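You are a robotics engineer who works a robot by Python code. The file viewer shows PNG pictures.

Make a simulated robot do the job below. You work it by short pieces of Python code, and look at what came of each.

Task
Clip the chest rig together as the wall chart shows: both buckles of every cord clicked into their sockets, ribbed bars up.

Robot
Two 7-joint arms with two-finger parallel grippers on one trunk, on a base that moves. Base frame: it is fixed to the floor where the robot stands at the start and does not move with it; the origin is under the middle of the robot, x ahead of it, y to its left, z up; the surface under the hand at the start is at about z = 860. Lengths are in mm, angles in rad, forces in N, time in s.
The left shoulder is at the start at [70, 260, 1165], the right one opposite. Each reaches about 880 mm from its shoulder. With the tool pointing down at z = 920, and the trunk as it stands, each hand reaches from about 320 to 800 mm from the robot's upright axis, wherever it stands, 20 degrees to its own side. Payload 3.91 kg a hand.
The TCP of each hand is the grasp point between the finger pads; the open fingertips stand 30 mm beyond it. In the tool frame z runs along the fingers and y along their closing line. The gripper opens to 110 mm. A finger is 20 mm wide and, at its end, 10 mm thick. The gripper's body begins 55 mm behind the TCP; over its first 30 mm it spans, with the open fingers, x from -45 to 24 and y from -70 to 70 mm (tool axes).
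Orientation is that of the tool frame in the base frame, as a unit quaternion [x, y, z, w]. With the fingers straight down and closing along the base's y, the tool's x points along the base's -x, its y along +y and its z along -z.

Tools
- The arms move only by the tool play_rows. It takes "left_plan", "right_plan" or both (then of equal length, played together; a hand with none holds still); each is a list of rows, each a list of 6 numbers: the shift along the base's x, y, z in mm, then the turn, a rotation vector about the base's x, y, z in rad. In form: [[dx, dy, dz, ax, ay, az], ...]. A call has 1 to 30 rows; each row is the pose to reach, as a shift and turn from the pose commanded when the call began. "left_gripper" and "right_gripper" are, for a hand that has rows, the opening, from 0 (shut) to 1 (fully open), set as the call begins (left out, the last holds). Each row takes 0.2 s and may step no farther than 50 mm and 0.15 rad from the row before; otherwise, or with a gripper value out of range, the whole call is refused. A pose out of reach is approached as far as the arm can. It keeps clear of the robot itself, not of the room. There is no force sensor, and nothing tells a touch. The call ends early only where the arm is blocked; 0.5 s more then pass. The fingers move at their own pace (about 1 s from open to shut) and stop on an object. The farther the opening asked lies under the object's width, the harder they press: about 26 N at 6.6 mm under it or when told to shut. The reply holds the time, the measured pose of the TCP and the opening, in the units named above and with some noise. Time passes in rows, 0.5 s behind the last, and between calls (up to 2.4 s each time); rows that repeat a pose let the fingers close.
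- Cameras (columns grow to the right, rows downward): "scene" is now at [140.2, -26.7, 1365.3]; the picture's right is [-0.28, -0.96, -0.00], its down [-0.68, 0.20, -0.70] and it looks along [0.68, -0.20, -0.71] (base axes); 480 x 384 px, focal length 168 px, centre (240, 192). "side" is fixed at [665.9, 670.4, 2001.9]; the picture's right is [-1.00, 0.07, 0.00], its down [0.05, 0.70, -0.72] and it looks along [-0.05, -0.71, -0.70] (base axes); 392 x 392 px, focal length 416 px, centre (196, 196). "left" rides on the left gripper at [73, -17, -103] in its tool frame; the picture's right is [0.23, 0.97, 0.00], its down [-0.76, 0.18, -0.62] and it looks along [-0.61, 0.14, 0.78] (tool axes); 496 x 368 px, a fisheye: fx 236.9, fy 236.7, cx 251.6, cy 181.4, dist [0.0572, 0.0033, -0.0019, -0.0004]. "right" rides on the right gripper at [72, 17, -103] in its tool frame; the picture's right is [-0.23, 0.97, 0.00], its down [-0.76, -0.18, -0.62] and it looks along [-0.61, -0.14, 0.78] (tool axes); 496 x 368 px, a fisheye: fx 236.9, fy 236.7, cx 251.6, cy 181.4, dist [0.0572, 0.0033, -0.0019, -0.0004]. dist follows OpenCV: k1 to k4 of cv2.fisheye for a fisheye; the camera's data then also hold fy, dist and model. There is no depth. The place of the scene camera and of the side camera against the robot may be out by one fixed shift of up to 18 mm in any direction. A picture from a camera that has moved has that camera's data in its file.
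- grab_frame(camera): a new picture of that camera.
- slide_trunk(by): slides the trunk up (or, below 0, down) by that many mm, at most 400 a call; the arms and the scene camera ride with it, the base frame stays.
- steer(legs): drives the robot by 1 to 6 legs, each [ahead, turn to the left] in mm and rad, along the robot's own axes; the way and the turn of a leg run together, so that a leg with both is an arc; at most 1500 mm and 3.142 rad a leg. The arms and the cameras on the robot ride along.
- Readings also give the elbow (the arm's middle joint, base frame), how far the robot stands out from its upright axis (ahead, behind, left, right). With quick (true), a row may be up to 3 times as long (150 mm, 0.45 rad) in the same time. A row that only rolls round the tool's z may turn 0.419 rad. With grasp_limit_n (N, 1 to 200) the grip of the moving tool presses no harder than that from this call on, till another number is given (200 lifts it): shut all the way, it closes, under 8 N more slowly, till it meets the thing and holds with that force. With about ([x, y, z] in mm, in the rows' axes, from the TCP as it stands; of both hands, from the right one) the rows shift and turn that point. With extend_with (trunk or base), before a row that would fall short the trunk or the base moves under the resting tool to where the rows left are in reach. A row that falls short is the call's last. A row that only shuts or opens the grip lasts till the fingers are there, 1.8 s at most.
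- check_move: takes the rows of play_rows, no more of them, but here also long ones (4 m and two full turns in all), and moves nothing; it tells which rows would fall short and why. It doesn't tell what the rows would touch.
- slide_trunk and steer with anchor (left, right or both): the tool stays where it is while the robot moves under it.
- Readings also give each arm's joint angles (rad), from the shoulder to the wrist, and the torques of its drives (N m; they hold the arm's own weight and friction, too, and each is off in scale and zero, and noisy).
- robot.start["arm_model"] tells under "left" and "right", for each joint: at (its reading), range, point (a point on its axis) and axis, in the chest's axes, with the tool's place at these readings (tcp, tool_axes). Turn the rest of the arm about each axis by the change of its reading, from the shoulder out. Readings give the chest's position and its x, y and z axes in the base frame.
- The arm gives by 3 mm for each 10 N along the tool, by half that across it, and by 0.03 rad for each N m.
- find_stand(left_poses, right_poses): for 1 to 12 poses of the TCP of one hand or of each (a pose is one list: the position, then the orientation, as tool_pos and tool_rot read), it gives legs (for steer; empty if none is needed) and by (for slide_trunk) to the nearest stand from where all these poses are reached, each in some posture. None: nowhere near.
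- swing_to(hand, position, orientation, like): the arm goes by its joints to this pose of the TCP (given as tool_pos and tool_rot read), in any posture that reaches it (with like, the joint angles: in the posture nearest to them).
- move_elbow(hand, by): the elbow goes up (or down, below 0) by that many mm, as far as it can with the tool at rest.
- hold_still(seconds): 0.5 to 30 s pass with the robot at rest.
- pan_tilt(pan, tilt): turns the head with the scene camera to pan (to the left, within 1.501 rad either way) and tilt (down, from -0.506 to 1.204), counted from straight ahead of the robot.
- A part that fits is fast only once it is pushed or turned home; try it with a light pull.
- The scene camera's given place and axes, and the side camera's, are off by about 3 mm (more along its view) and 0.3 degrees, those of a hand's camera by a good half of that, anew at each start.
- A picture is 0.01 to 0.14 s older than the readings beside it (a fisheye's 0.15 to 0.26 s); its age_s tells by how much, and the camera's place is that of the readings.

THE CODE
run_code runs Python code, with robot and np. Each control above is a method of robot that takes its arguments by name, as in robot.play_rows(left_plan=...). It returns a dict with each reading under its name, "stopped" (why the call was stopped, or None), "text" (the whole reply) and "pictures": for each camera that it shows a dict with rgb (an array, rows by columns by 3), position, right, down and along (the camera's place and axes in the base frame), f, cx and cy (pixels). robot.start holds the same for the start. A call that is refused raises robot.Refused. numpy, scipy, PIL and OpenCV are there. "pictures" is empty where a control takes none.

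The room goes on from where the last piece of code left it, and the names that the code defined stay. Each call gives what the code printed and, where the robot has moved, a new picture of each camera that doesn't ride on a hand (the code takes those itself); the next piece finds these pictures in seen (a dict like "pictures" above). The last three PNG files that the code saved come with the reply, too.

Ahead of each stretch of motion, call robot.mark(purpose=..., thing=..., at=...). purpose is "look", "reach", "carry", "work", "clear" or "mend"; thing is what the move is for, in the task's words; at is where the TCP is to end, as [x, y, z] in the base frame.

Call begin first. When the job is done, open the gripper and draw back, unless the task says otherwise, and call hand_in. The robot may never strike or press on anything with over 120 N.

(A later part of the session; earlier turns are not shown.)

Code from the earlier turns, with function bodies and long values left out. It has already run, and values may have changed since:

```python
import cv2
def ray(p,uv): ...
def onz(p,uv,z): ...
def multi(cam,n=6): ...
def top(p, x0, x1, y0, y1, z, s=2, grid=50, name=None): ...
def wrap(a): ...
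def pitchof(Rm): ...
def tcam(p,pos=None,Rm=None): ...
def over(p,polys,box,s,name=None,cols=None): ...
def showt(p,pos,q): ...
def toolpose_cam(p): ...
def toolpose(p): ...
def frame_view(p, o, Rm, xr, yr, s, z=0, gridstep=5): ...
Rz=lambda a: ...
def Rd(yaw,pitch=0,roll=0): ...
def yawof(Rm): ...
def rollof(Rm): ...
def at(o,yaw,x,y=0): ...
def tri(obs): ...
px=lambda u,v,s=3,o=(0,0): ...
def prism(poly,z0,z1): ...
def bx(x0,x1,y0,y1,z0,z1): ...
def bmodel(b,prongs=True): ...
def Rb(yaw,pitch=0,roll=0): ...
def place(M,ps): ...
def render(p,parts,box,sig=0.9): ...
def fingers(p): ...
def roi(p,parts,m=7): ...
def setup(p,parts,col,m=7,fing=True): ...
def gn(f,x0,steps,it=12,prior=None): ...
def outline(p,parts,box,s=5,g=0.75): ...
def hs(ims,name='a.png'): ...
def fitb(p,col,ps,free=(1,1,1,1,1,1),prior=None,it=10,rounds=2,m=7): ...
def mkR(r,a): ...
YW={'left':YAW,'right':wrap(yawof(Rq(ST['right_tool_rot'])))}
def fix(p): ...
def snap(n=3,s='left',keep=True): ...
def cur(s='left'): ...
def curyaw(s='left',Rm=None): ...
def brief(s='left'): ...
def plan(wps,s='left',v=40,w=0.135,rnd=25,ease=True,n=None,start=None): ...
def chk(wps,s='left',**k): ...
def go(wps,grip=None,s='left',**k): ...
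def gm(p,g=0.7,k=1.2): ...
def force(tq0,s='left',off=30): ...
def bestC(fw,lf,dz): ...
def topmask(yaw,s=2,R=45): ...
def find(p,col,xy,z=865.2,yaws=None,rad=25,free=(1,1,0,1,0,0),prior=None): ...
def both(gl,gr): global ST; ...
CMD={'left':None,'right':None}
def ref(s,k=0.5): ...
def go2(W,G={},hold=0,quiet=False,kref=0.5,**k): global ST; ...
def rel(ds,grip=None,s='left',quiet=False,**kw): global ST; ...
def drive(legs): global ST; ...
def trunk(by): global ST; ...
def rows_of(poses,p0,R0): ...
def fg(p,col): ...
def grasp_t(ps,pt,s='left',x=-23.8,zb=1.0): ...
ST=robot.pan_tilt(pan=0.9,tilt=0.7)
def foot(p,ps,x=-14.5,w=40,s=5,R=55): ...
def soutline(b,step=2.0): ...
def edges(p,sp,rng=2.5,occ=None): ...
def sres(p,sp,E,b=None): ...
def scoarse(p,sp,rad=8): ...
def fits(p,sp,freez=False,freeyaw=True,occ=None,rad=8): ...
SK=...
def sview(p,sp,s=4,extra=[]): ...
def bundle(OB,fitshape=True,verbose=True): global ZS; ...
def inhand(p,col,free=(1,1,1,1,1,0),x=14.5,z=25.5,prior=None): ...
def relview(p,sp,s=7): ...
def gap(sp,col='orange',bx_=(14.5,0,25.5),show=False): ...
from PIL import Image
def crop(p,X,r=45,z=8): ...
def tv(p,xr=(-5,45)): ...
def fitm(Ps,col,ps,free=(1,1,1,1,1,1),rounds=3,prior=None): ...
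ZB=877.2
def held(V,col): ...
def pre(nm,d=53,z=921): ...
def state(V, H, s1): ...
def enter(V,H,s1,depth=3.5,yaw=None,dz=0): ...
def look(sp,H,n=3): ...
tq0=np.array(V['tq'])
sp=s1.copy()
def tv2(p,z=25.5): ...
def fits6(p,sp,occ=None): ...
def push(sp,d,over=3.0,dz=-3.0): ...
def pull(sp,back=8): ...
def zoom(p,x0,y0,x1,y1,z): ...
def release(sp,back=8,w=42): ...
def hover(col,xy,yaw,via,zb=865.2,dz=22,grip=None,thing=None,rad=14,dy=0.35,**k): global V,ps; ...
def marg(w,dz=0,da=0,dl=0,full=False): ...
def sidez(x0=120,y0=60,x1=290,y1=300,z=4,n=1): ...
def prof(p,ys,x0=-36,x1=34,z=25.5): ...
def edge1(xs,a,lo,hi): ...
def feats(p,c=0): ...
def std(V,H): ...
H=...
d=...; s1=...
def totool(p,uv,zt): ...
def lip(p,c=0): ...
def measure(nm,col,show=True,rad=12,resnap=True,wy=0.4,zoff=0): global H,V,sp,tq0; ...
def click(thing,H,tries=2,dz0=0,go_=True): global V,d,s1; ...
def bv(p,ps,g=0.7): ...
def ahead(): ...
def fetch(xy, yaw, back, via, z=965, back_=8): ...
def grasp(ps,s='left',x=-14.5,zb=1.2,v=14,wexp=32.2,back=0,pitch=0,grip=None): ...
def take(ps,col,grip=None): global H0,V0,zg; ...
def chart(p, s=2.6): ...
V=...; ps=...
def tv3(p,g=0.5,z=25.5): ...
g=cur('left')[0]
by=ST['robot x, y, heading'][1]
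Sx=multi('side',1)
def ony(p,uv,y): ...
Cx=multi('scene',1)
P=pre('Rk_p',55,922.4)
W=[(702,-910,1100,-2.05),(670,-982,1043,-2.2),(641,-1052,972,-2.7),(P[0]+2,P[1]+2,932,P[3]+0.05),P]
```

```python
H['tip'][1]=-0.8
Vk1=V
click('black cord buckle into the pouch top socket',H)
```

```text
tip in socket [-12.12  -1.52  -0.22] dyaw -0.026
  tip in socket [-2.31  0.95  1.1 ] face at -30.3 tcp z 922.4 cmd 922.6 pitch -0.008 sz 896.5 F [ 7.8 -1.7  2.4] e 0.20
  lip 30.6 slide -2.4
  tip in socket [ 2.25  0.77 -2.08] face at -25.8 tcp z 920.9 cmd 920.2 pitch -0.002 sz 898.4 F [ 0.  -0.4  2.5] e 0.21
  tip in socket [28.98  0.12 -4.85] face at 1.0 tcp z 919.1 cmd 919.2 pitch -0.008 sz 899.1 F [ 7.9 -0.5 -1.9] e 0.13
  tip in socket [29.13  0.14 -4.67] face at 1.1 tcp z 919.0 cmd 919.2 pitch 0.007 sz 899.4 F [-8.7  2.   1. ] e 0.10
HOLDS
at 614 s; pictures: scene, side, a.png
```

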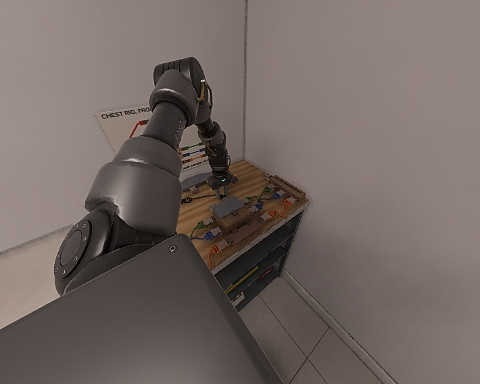

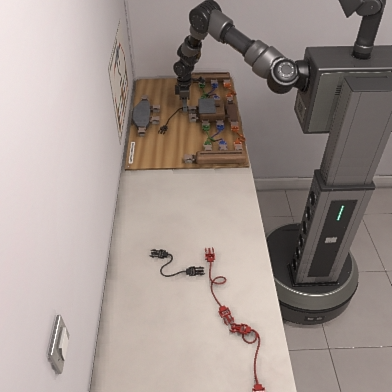

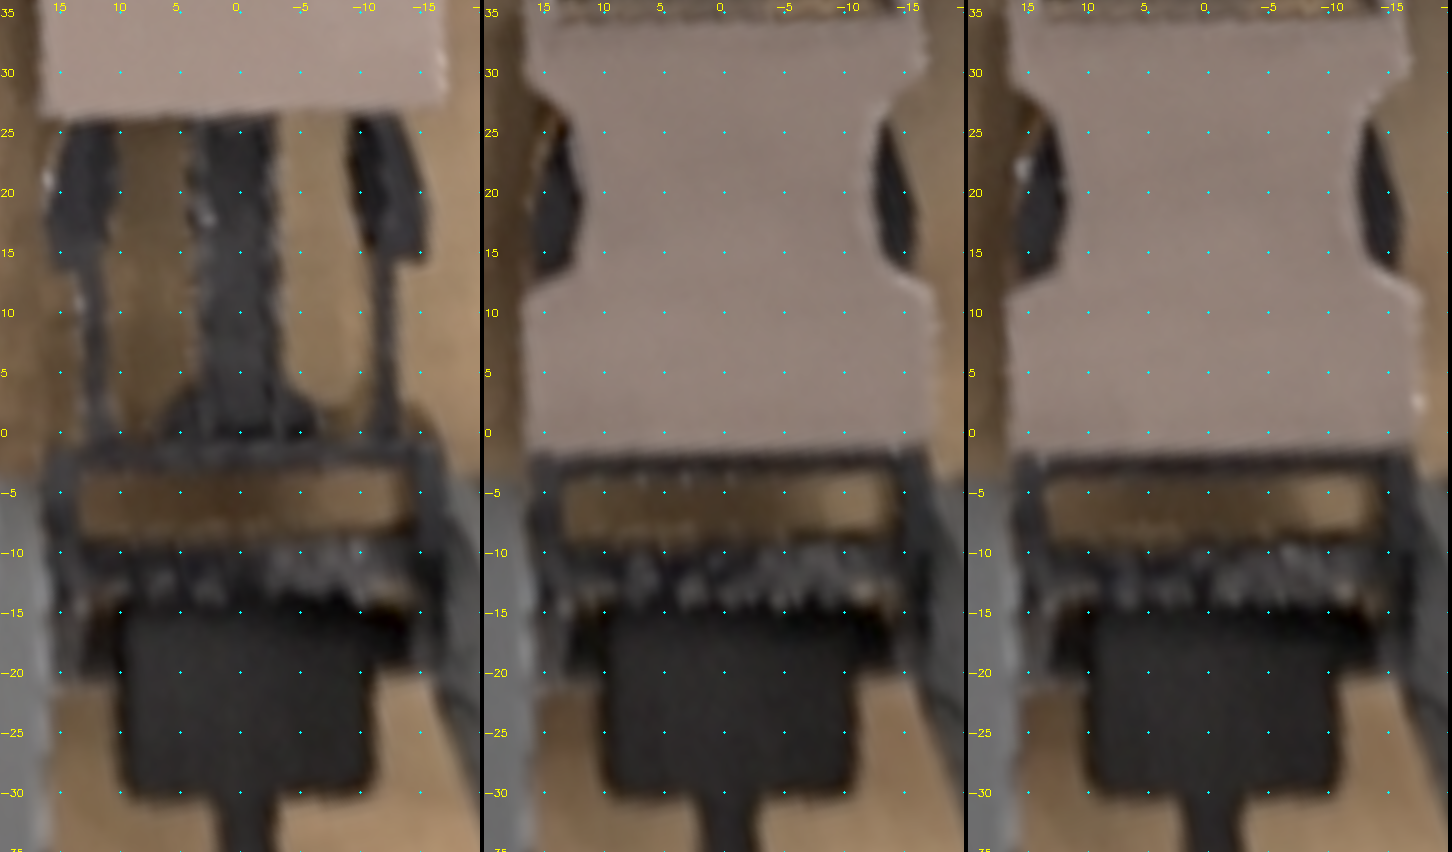

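```python
Sx=multi('side',6); Sx['wood']=True
im=top(Sx,600,780,-1000,-820,877,s=4,grid=20)
V['wood']=True
q=find(V,'black',(690,-912),z=ZB,yaws=(0.5,1.6),rad=25)
q2=find(Vk1,'black',(690,-912),z=ZB,yaws=(0.5,1.6),rad=25)
hs([im,top(gm(V),600,780,-1000,-820,877,s=4,grid=20)])
```

```text
fit [692.947, -913.774, 877.2, 1.492, 0.0, 0.0] err 0.000
fit [708.789, -918.639, 877.2, 1.387, 0.0, 0.0] err 0.156
at 614 s; pictures: a.png
```

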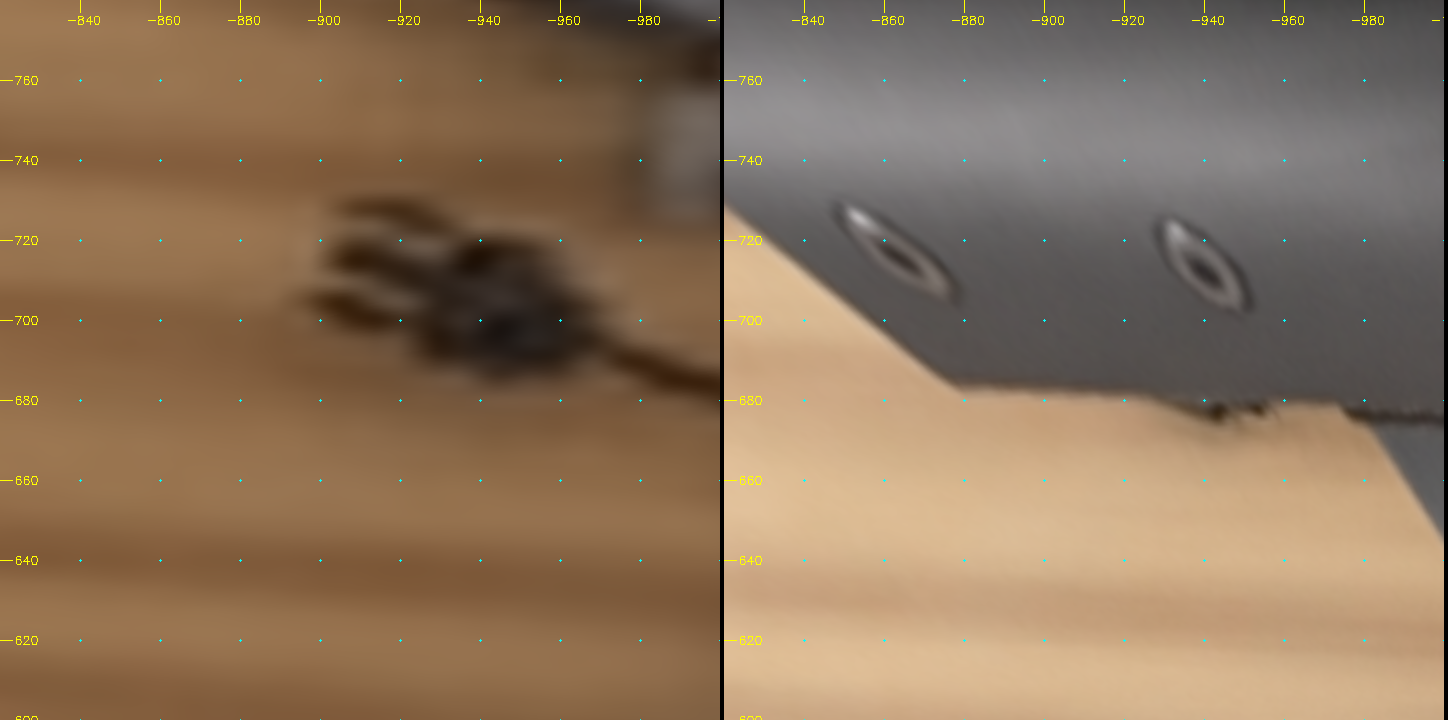

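```python
g=at((700,-925),1.22,-14.5)
p0=release(sp,back=8)
hover('black',(700,-925),1.22,[(p0[0]+3,p0[1],958,YW['left']),(650,-1010,975,-1.2),(g[0]-3,g[1]-3,955,0.95)],zb=ZB,dz=26,rnd=25,thing='other buckle of the short black cord',rad=16,w=0.145)
Image.fromarray(bv(snap(10,keep=False),ps,0.55)).save('b.png')
```

```text
l t 622.7 [ 695.3 -939.3  929.1] ypr 1.219 -0.003 -0.002 w 42.3 q [0.07, 1.75, -0.58, 1.52, -1.07, 0.21, 1.19] 
fit [700.438, -926.859, 877.2, 1.205, 0.0, 0.0] err 0.122
  6dof [700.257, -930.719, 866.191, 1.182, -0.171, -0.089] 0.097
at 623 s; pictures: scene, side, a.png, b.png
```

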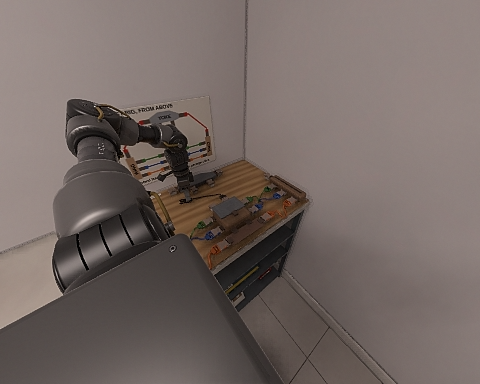

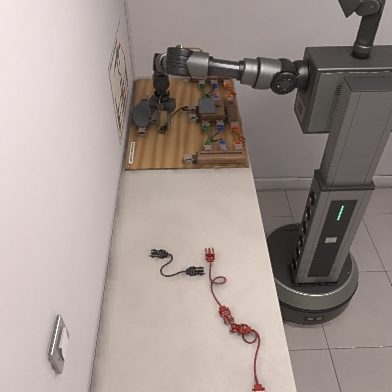

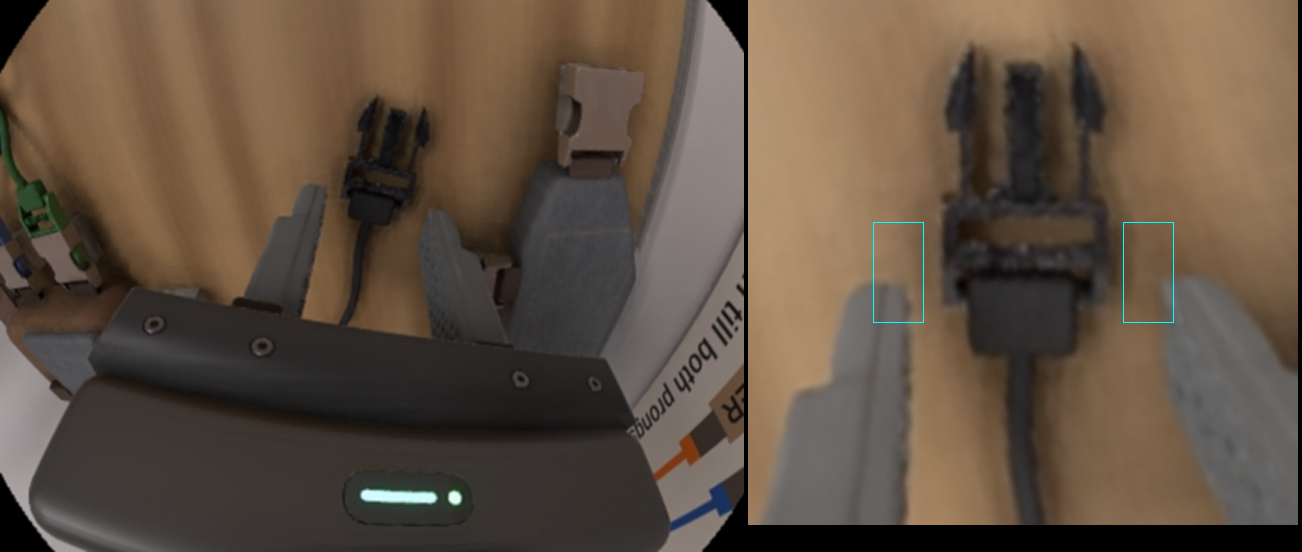

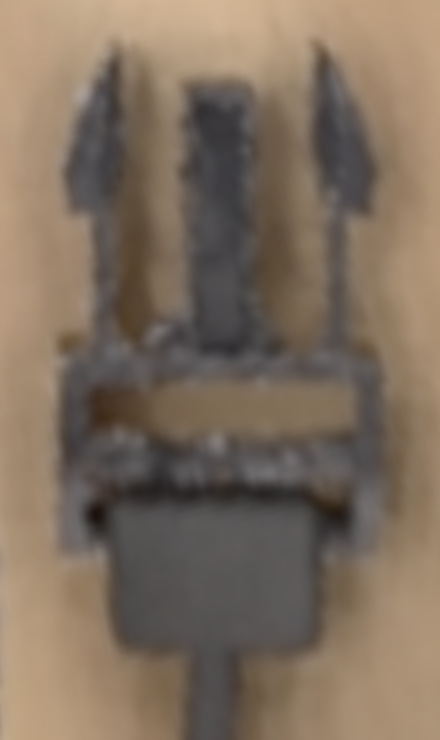

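```python
Vy2=V
s_,E,e=fits(V,np.r_[796,-884,898.2,-1.603],rad=12); print('Lr_y',s_.round(3),e,E[0].sum())
def held(V,col):
    ps0=np.r_[V['tcp']+V['R']@[14.3,0,26.5],yawof(V['R']),pitchof(V['R'])-0.05,0]
    ps,e,box=fitb(V,col,[ps0],free=(1,1,0,1,0,0) if col=='black' else (1,1,1,1,1,0)); ps=ps[0]
    T=lambda x:V['R'].T@(ps[:3]+Rb(*ps[3:])@[x,0,0]-V['tcp'])
    H=dict(o=T(0),tip=T(28),pad=T(-12),dy=wrap(ps[3]-yawof(V['R'])),dp=ps[4]-pitchof(V['R']),e=e,ps=ps)
    print('  held o',H['o'].round(2),'tip',H['tip'].round(2),'dyaw %.3f pitch %.3f err %.3f'%(H['dy'],H['dp'],e)); return H
take(ps,'black')
P=pre('Lk_y',55,922.0); print(P)
robot.mark(purpose='carry',thing='other buckle of the short black cord',at=list(P[:3]))
p0=cur('left')[0]
W=[(p0[0]-4,p0[1]-5,932,1.15),(668,-970,938,0.5),(P[0],P[1]+2,929,P[3]+0.06),P]
if chk(W+[(*at(P,P[3],45),920,P[3])]):
    go(W,rnd=20,v=28)
    ok=measure('Lk_y','black',zoff=-0.4); print(ok)
    hs([tv3(V,0.6),sidez(110,60,220,190,6)])
```

```text
Lr_y [ 795.042 -882.337  898.2     -1.598] 0.2801900491302944 51
l t 624.7 [ 695.3 -941.2  903. ] ypr 1.207 0.006 0.001 w 32.1 q [0.04, 1.68, -0.53, 1.48, -1.09, 0.15, 1.15] 
  held o [13.31  0.51 26.49] tip [41.28  0.48 27.89] dyaw 0.001 pitch -0.050 err 0.141
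  grasp height (bench-equivalent) 891.0 cmd 891.2 [ 27.6  -3.9 -31.9  31.5  28. ]
(np.float64(658.7281575970954), np.float64(-985.2403003579545), 922.0, np.float64(-0.03200000000000003))
check: every row is in reach
l t 627.5 [ 658.8 -984.4  922.2] ypr -0.031 -0.003 -0.002 w 32.0 q [-0.5, 1.78, -0.02, 1.55, -1.04, 0.19, 0.08] 
  held o [13.06  0.36 26.5 ] tip [41.03  0.12 27.9 ] dyaw 0.009 pitch -0.050 err 0.182
  feats [ 26.7  -4.  -31.9  30.7  27.9]
 socket [ 7.14127e+02 -9.89578e+02  8.97572e+02 -2.20000e-02] free z 898.1 e 0.16 n 37 tcp [ 658.8 -984.4  922.2] cmd [ 658.7 -985.2  922. ] goal 922.2 tip [-13.1   3.4  -0. ]
True
at 627 s; pictures: scene, side, b.png, a.png
```

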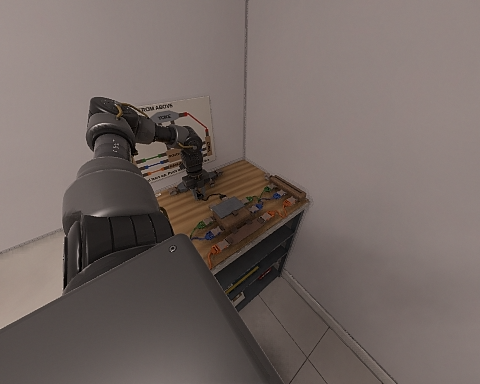

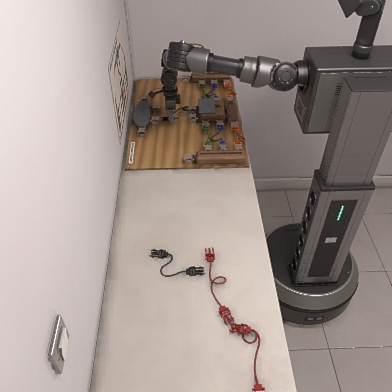

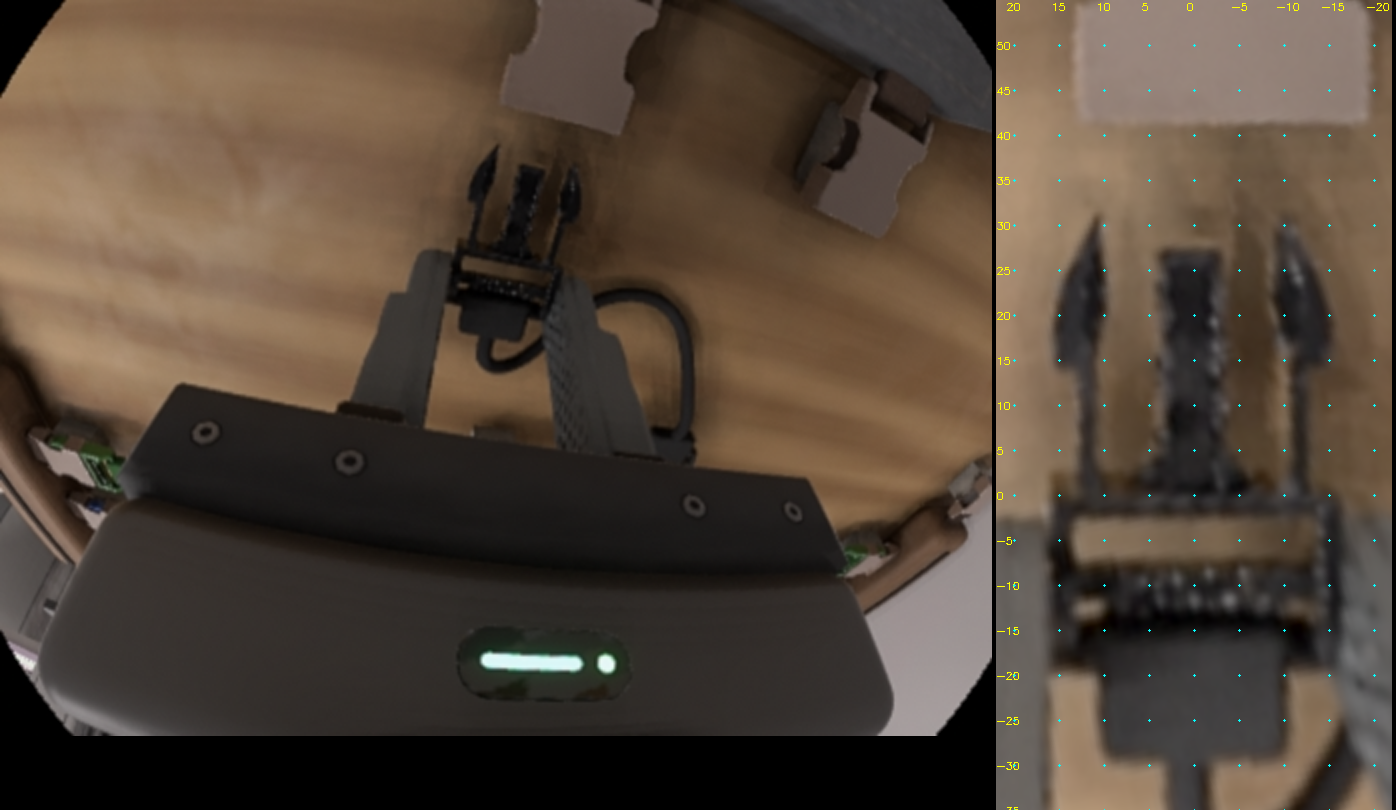

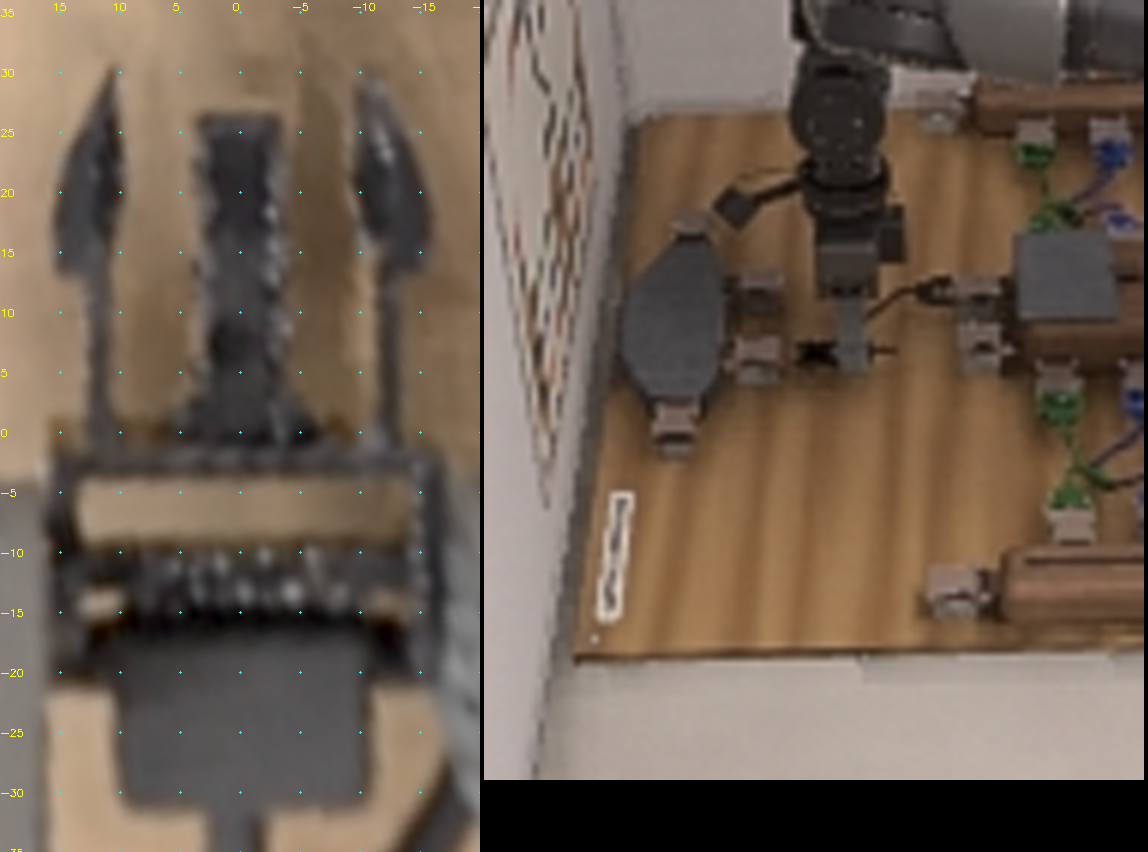

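```python
Vk2=V
click('black cord buckle into the yoke socket',H,dz0=-0.3)
```

```text
tip in socket [-1.306e+01  3.440e+00 -1.000e-02] dyaw -0.005
  tip in socket [-1.19  0.13  0.09] face at -29.2 tcp z 922.2 cmd 921.7 pitch -0.005 sz 897.4 F [ 0.1 -0.2 -2.9] e 0.23
  tip in socket [29.11 -0.22 -3.75] face at 1.1 tcp z 919.2 cmd 919.5 pitch -0.017 sz 897.8 F [15.   0.6  0.4] e 0.13
  tip in socket [29.61  0.36 -1.44] face at 1.6 tcp z 919.2 cmd 919.5 pitch 0.001 sz 896.2 F [-3.7  2.4 -3. ] e 0.16
HOLDS
at 631 s; pictures: scene, side, a.png
```

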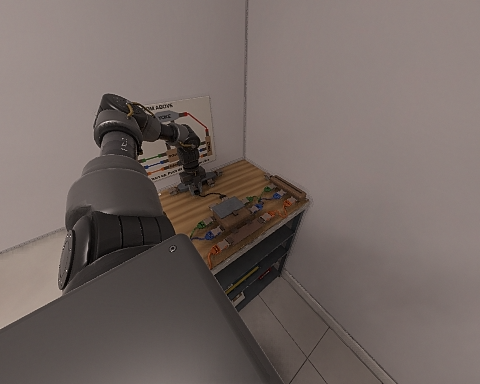

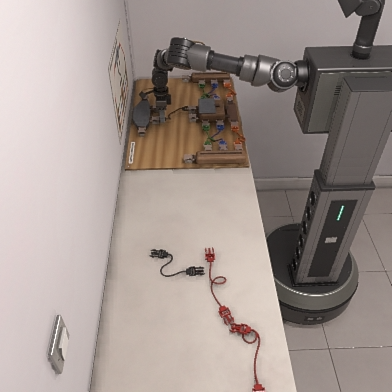

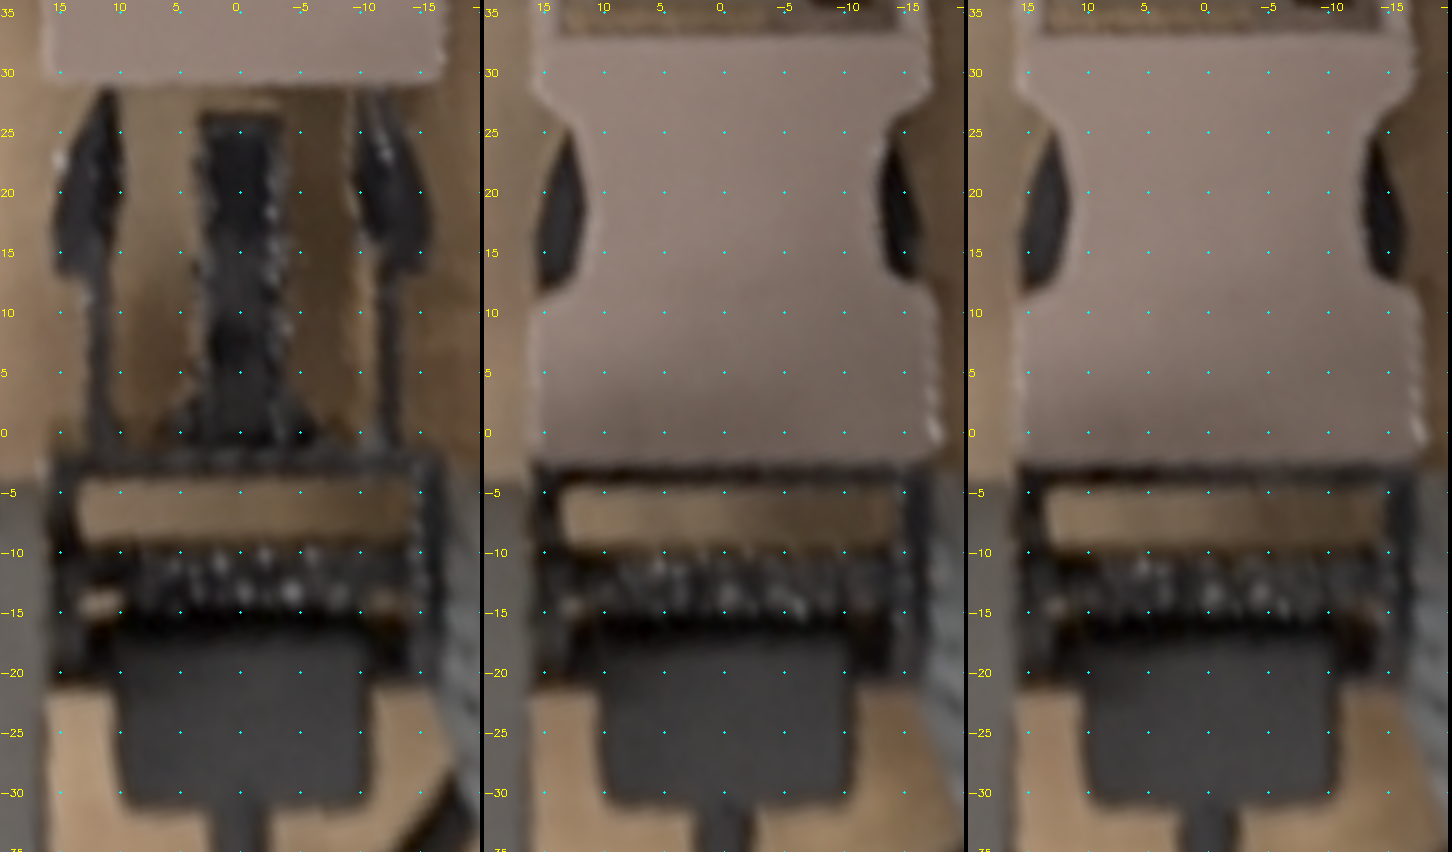

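```python
def click(thing,H,tries=2,dz0=0,go_=True):
    global V,d,s1
    robot.mark(purpose='work',thing=thing,at=[*at(sp,sp[3],-14.3),920])
    ims=[]; f=Rz(sp[3])[:,0]
    if go_: enter(V,H,sp,depth=4.2,dz=dz0)
    V,s1,d=look(sp,H); ims.append(tv2(V))
    for k in range(tries):
        if d[0]>-0.7: break
        if force(tq0)@f<2.2: print('  no load: on'); rel([f*1.5,f*3],quiet=True)
        else:
            l=lip(V,-H['o'][1]); z=-2.4 if l>30.1 else 2.0; print('  lip',l,'slide',z)
            rel([(0,0,z*(i+1)/3) for i in range(3)],quiet=True)
        V,s1,d=look(sp,H); ims=[ims[0],tv2(V)]
    if d[0]<=-0.7: hs(ims); print('NOT IN'); return False
    push(sp,d,over=5.2,dz=float(np.clip(919.7-0.5*(V['tcp'][2]+CMD['left'][0][2]),-4,-1.0))); V,s1,d=look(sp,H); ims=[ims[-1],tv2(V)]
    if d[0]<27.9: hs(ims); print('NOT HOME'); return False
    pull(sp,10.5); V,s1,d=look(sp,H); ims.append(tv2(V)); hs(ims); print('HOLDS' if d[0]>27.5 else 'CAME OUT'); return d[0]>27.5
if fetch((726,-218),0.0,300,[(725,-800,975,0.0)],z=945,back_=7):
    V=snap(4); ps=find(V,'black',(726,-218),yaws=(-0.35,0.35),rad=15)
    hs([cv2.resize(np.clip(V['rgb'],0,255).astype(np.uint8),None,fx=1.5,fy=1.5,interpolation=cv2.INTER_CUBIC),foot(V,ps)])
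    Image.fromarray(bv(snap(10,keep=False),ps,0.55)).save('b.png')
```

```text
check: every row is in reach
l t 634.9 [ 702. -517.  944.] ypr -0.001 -0.002 -0.002 w 42.2 q [0.76, 2.31, -2.22, 1.69, -0.25, 0.39, -0.5] 
base [-1.2, -324.3, -1.598] 
l t 637.1 [ 711.1 -217.   944.7] ypr -0.001 -0.001 -0.004 w 42.2 q [0.76, 2.31, -2.22, 1.69, -0.25, 0.39, -0.5] 
fit [728.135, -220.825, 865.2, -0.201, 0.0, 0.0] err 0.089
at 637 s; pictures: scene, side, a.png, b.png
```

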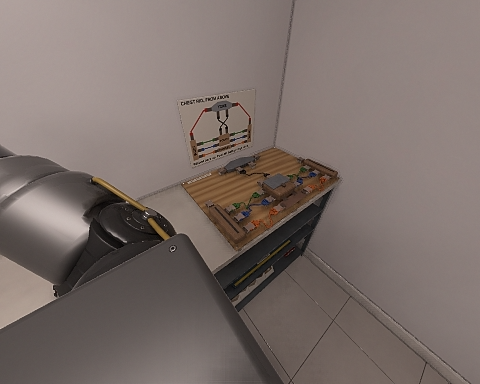

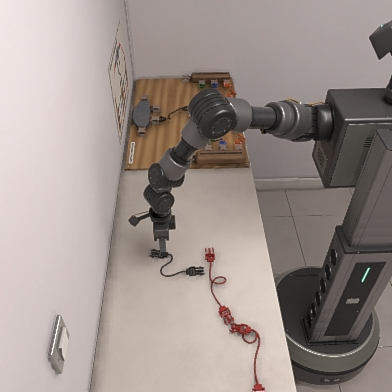

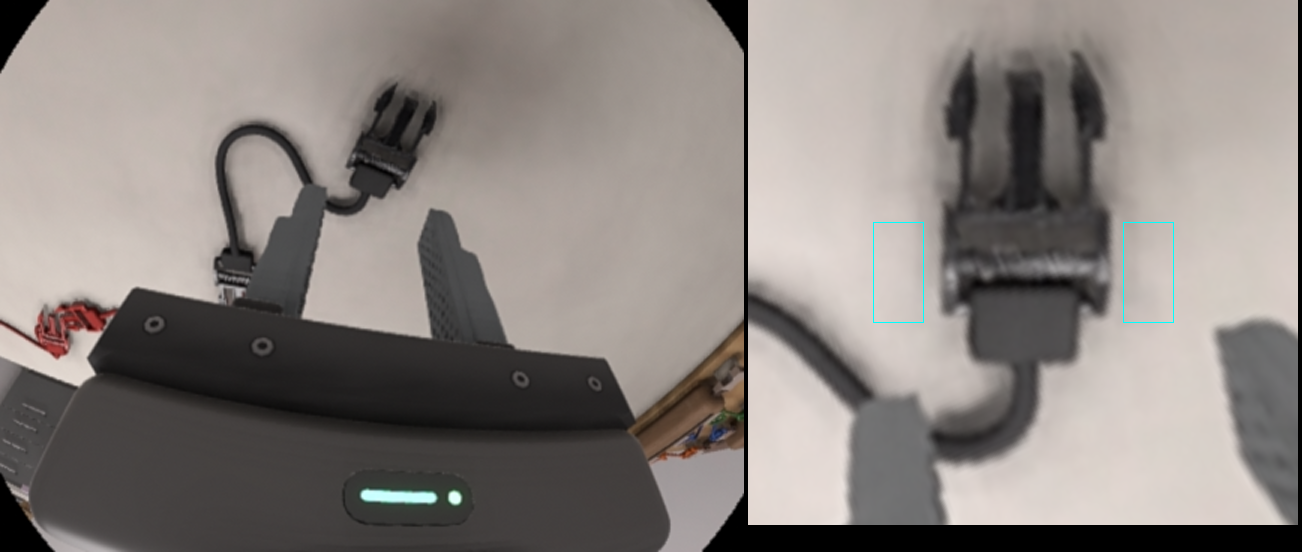

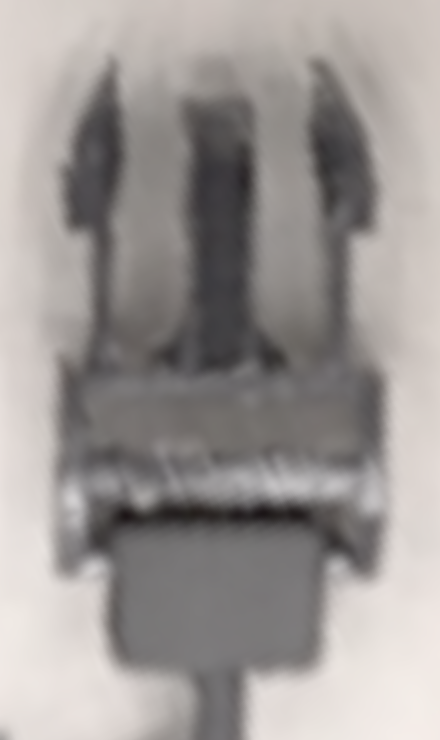

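```python
ps[:2]=at(ps,ps[3],-1.2)
take(ps,'black')
g=cur('left')[0]; bx0,by,_=ST['robot x, y, heading']
def sh(W,D): return [(w[0]-ahead()[0]*D,w[1]-ahead()[1]*D,*w[2:]) for w in W]
LIFT=[(g[0]-3,g[1]+5,980,-0.2),(700,-185,1110,-0.2),(725,-215,1180,-0.4),(768,by-30,1180,-1.1)]
for yb in (-690,-660,-630,-600):
    D=by-yb
    Wl=[(752,-812,1180,-2.15),(738,-838,1130,-2.2),(692,-908,1062,-2.25),(645,-982,980,-2.7),(633,-1000,922,-3.17),(592,-999,920,-3.17)]
    print(yb,marg((696,-1087,920,0),0,D),end=' '); chk(LIFT+sh(Wl,D))
```

```text
l t 639.2 [ 712.1 -215.6  890.9] ypr -0.198 -0.003 -0.000 w 32.1 q [0.87, 2.2, -2.37, 1.62, -0.17, 0.34, -0.67] 
  held o [16.18  0.07 26.49] tip [44.15  0.14 27.89] dyaw -0.002 pitch -0.050 err 0.196
  grasp height (bench-equivalent) 890.9 cmd 891.2 [ 28.2  -3.1 -31.2  31.3  28.1]
-690 0.3 check: every row is in reach
-660 0.18 check: every row is in reach
-630 0.08 check: every row is in reach
-600 -1 check: every row is in reach
at 639 s; pictures: scene, side
```

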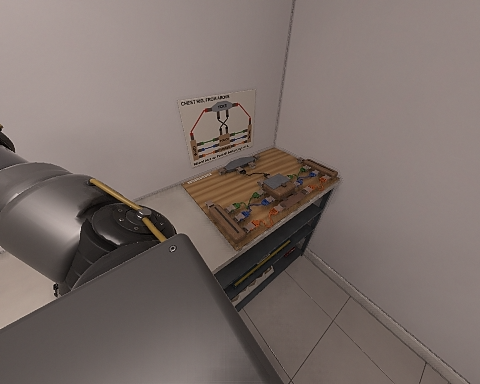

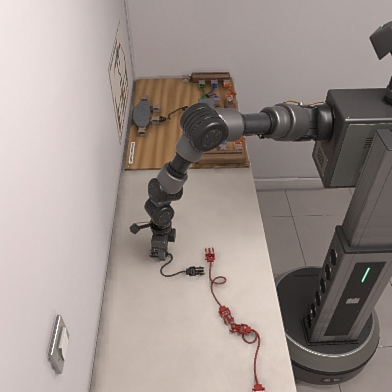

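```python
D=by+685
Wl=[(745,-812,1180,-2.1),(722,-835,1130,-2.15),(682,-906,1062,-2.25),(643,-982,980,-2.7),(633,-1000,922,-3.17),(592,-999,920,-3.17)]
robot.mark(purpose='carry',thing='long black cord',at=[633,-1000,922])
if chk(LIFT+sh(Wl,D)):
    go(LIFT+sh(Wl[:1],D),v=32,rnd=50)
    drive([[D,0.0]]); brief()
    Sx=multi('side',1)
    hs([zoom(Sx,110,40,220,190,7),top(Sx,560,760,-1130,-930,888,s=4,grid=20)])
```

```text
check: every row is in reach
l t 644.4 [ 755.4 -450.1 1179.4] ypr -2.103 0.002 0.005 w 32.2 q [-0.26, 2.52, -1.68, 1.62, 0.5, 0.87, -1.77] 
base [-14.9, -685.9, -1.606] 
l t 647.4 [ 743.8 -815.4 1179.6] ypr -2.103 0.002 0.005 w 32.2 q [-0.25, 2.52, -1.68, 1.62, 0.5, 0.87, -1.77]
at 648 s; pictures: scene, side, a.png
```

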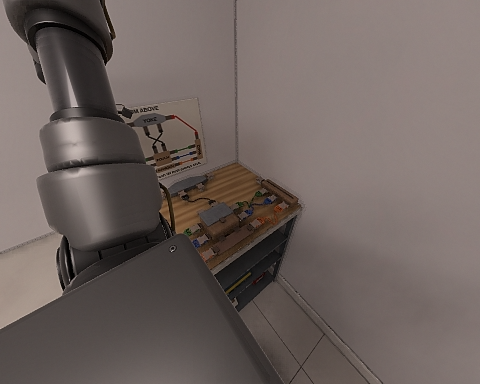

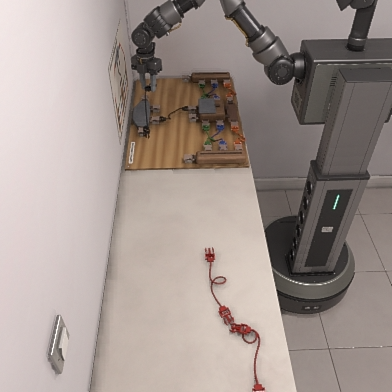

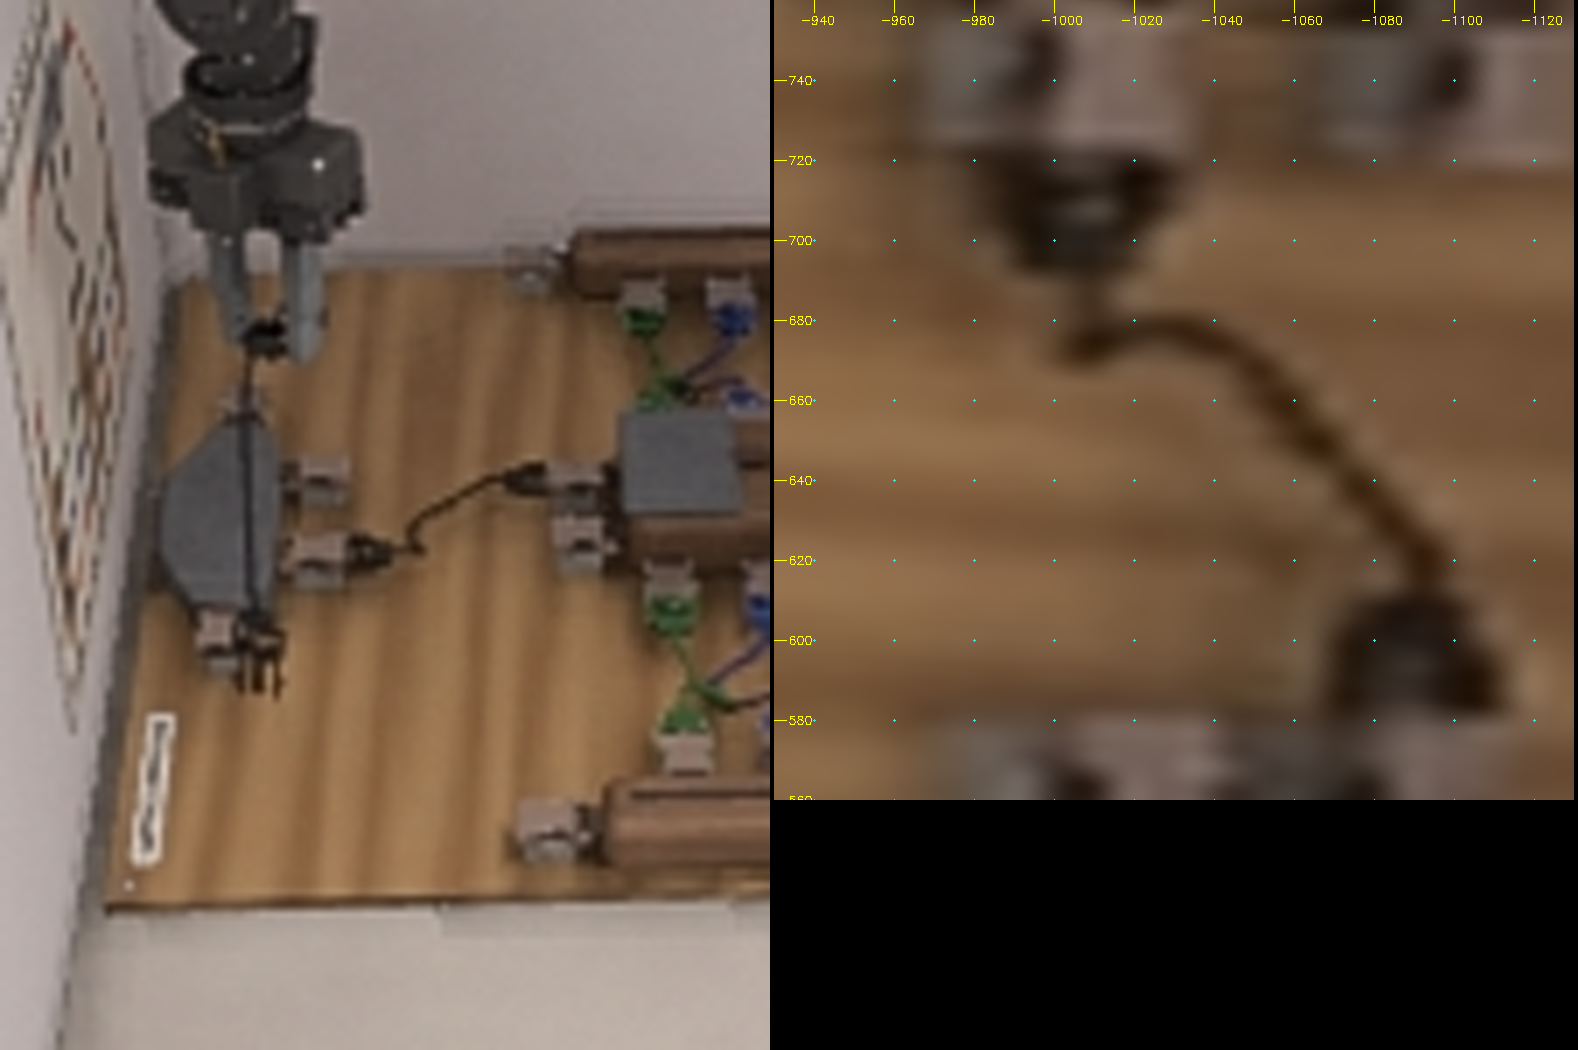

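```python
print(ony(Sx,(147.1,139.3),-803).round(0))
SK['Lk_p']=(578,-1001,3.112); SK['Rk_y']=(711,-1089.5,-0.028)
P=pre('Lk_p',54,922.0); print(P)
W=[(720,-837,1131,-2.15),(681,-907,1062,-2.25),(642,-984,980,-2.7),(P[0]+1,P[1]+2,932,P[3]+0.05),P]
if chk(W+[(*at(P,P[3],45),920,P[3])]):
    go(W,v=28,rnd=45)
    ok=measure('Lk_p','black',zoff=-0.7); print(ok); Vk3=V
    if ok: click('black cord buckle into the pouch top socket',H)
    Image.fromarray(sidez(110,60,220,190,6)).save('c.png')
```

```text
[ 773. -803.  920.]
(np.float64(631.9763571465072), np.float64(-1002.597770068783), 922.0, np.float64(-3.1711853071795857))
check: every row is in reach
l t 654.2 [  631.6 -1001.    922.1] ypr -3.175 -0.004 -0.003 w 32.3 q [-0.79, 2.34, -0.75, 1.83, 0.12, 0.25, -2.58] 
  held o [13.48 -0.08 26.5 ] tip [41.42 -1.05 27.91] dyaw 0.035 pitch -0.050 err 0.156
  feats [ 28.1  -3.5 -31.1  31.6  27.6]
 socket [ 577.589 -997.614  897.327    3.112] free z 899.3 e 0.28 n 37 tcp [  631.6 -1001.    922.1] cmd [  632.  -1002.6   922. ] goal 921.6 tip [-11.2   2.8   0.2]
True
  tip in socket [-11.17   2.8    0.16] dyaw -0.031
  tip in socket [ 0.53 -0.75 -0.2 ] face at -27.5 tcp z 921.2 cmd 921.8 pitch 0.000 sz 896.9 F [-0.1 -0.3  1.2] e 0.35
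  tip in socket [29.    0.37 -3.29] face at 1.0 tcp z 919.5 cmd 920.0 pitch -0.008 sz 898.0 F [11.9 -1.3 -0.9] e 0.16
  tip in socket [29.02  0.32 -3.63] face at 1.0 tcp z 918.8 cmd 920.0 pitch 0.009 sz 898.3 F [-7.2  1.5 -1. ] e 0.12
HOLDS
at 658 s; pictures: scene, side, b.png, a.png, c.png
```

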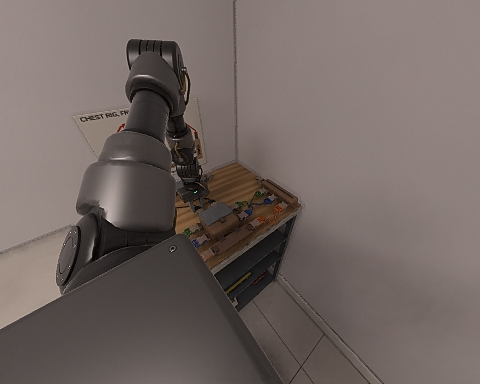

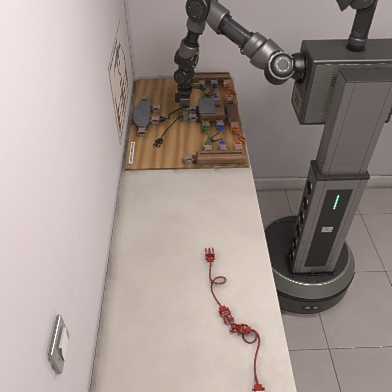

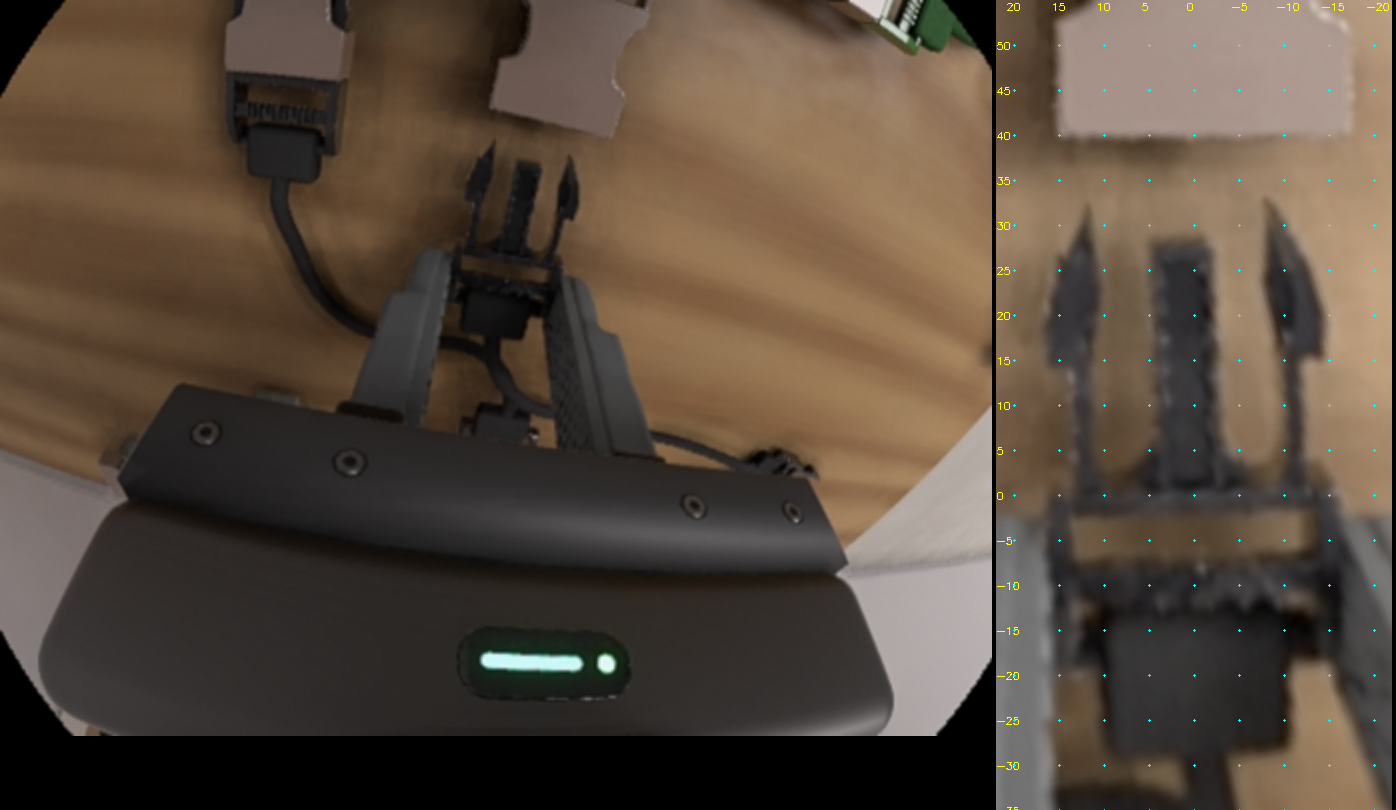

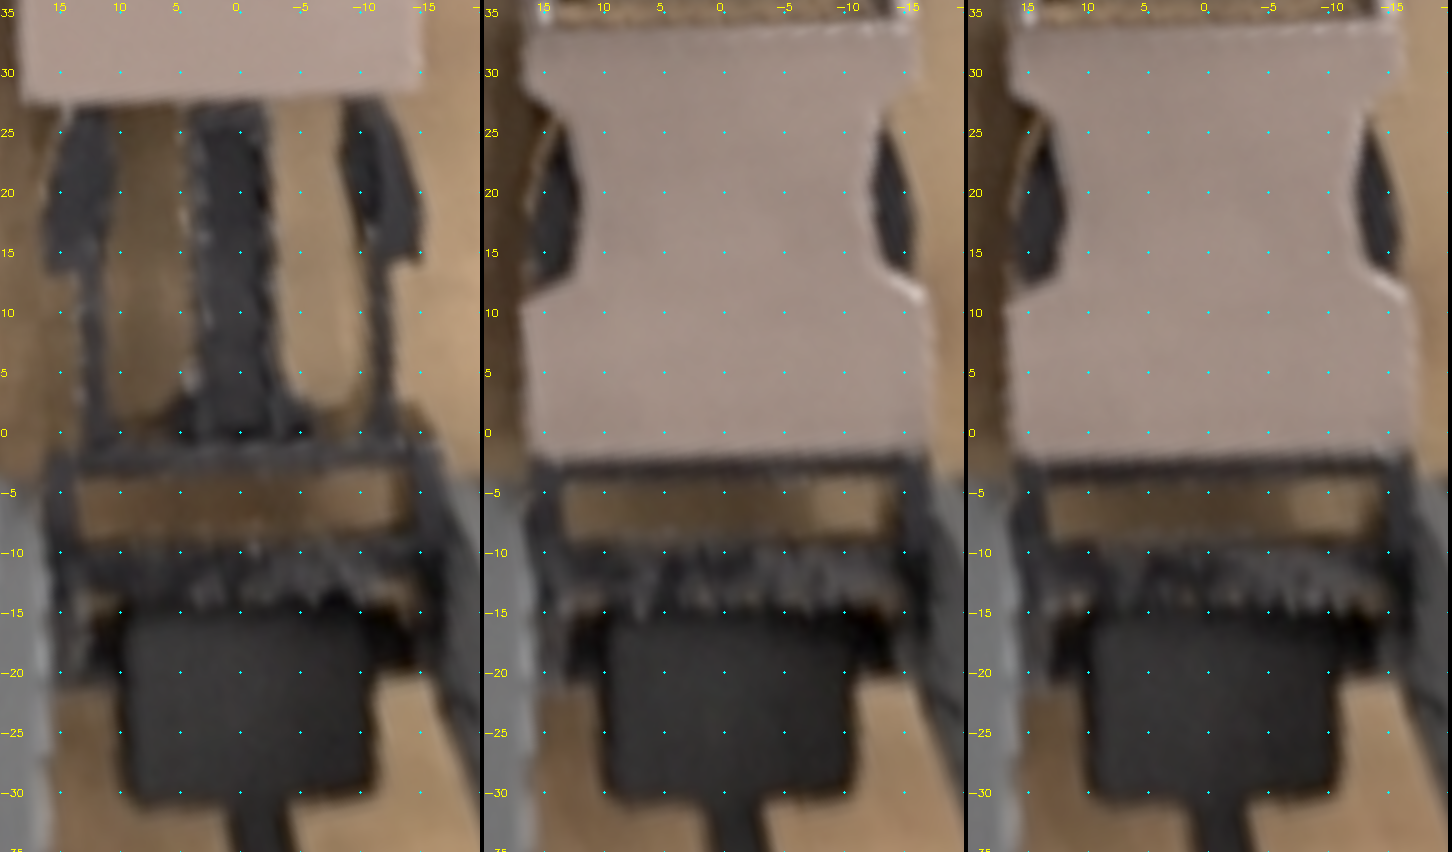

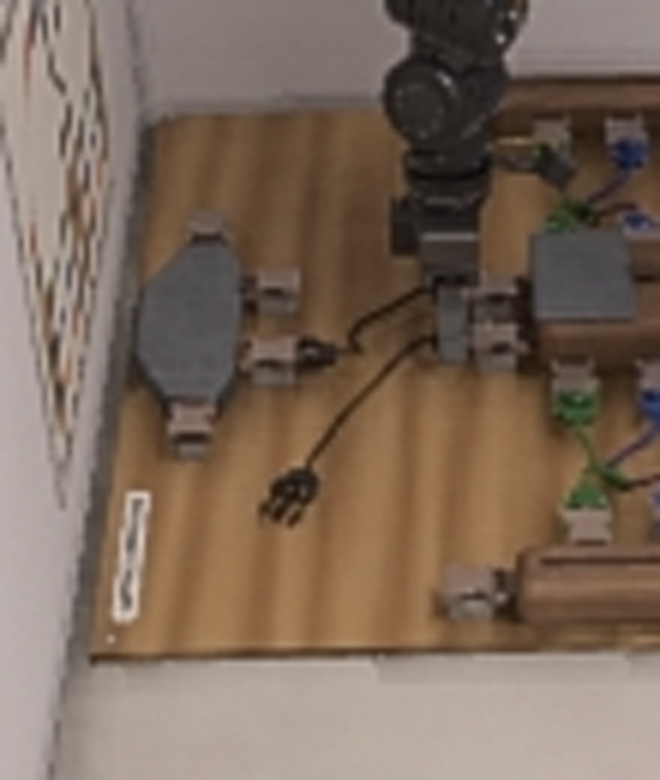

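```python
Sx=multi('side',6)
c=onz(Sx,np.array([110+288/6,60+498/6]),877)[:2]+[-7,6]; print(c)
g=at(c,1.1,-14.5); p0=cur('left')[0]
via=[(p0[0]+3,p0[1],958,YW['left']),(675,-930,975,-1.2),(g[0]-3,g[1]-3,955,0.85)]
if chk(via+[(*g,903,1.1),(690,-930,955,0.8),(655,-1060,950,0.1),(697,-1089,920,-0.03)]):
    p0=release(sp,back=8)
    hover('black',c,1.1,via,zb=ZB,dz=26,rnd=25,thing='other buckle of the long black cord',rad=18,w=0.145)
    Image.fromarray(bv(snap(10,keep=False),ps,0.55)).save('b.png')
```

```text
[ 721.45925656 -825.12324569]
check: every row is in reach
l t 665.7 [ 714.3 -837.4  929. ] ypr 1.103 -0.003 0.002 w 42.4 q [0.23, 2.04, -1.4, 1.74, -0.39, 0.31, 1.09] 
fit [721.762, -831.092, 877.2, 1.193, 0.0, 0.0] err 0.112
  6dof [721.389, -834.206, 868.738, 1.183, -0.085, -0.064] 0.094
at 666 s; pictures: scene, side, a.png, b.png
```

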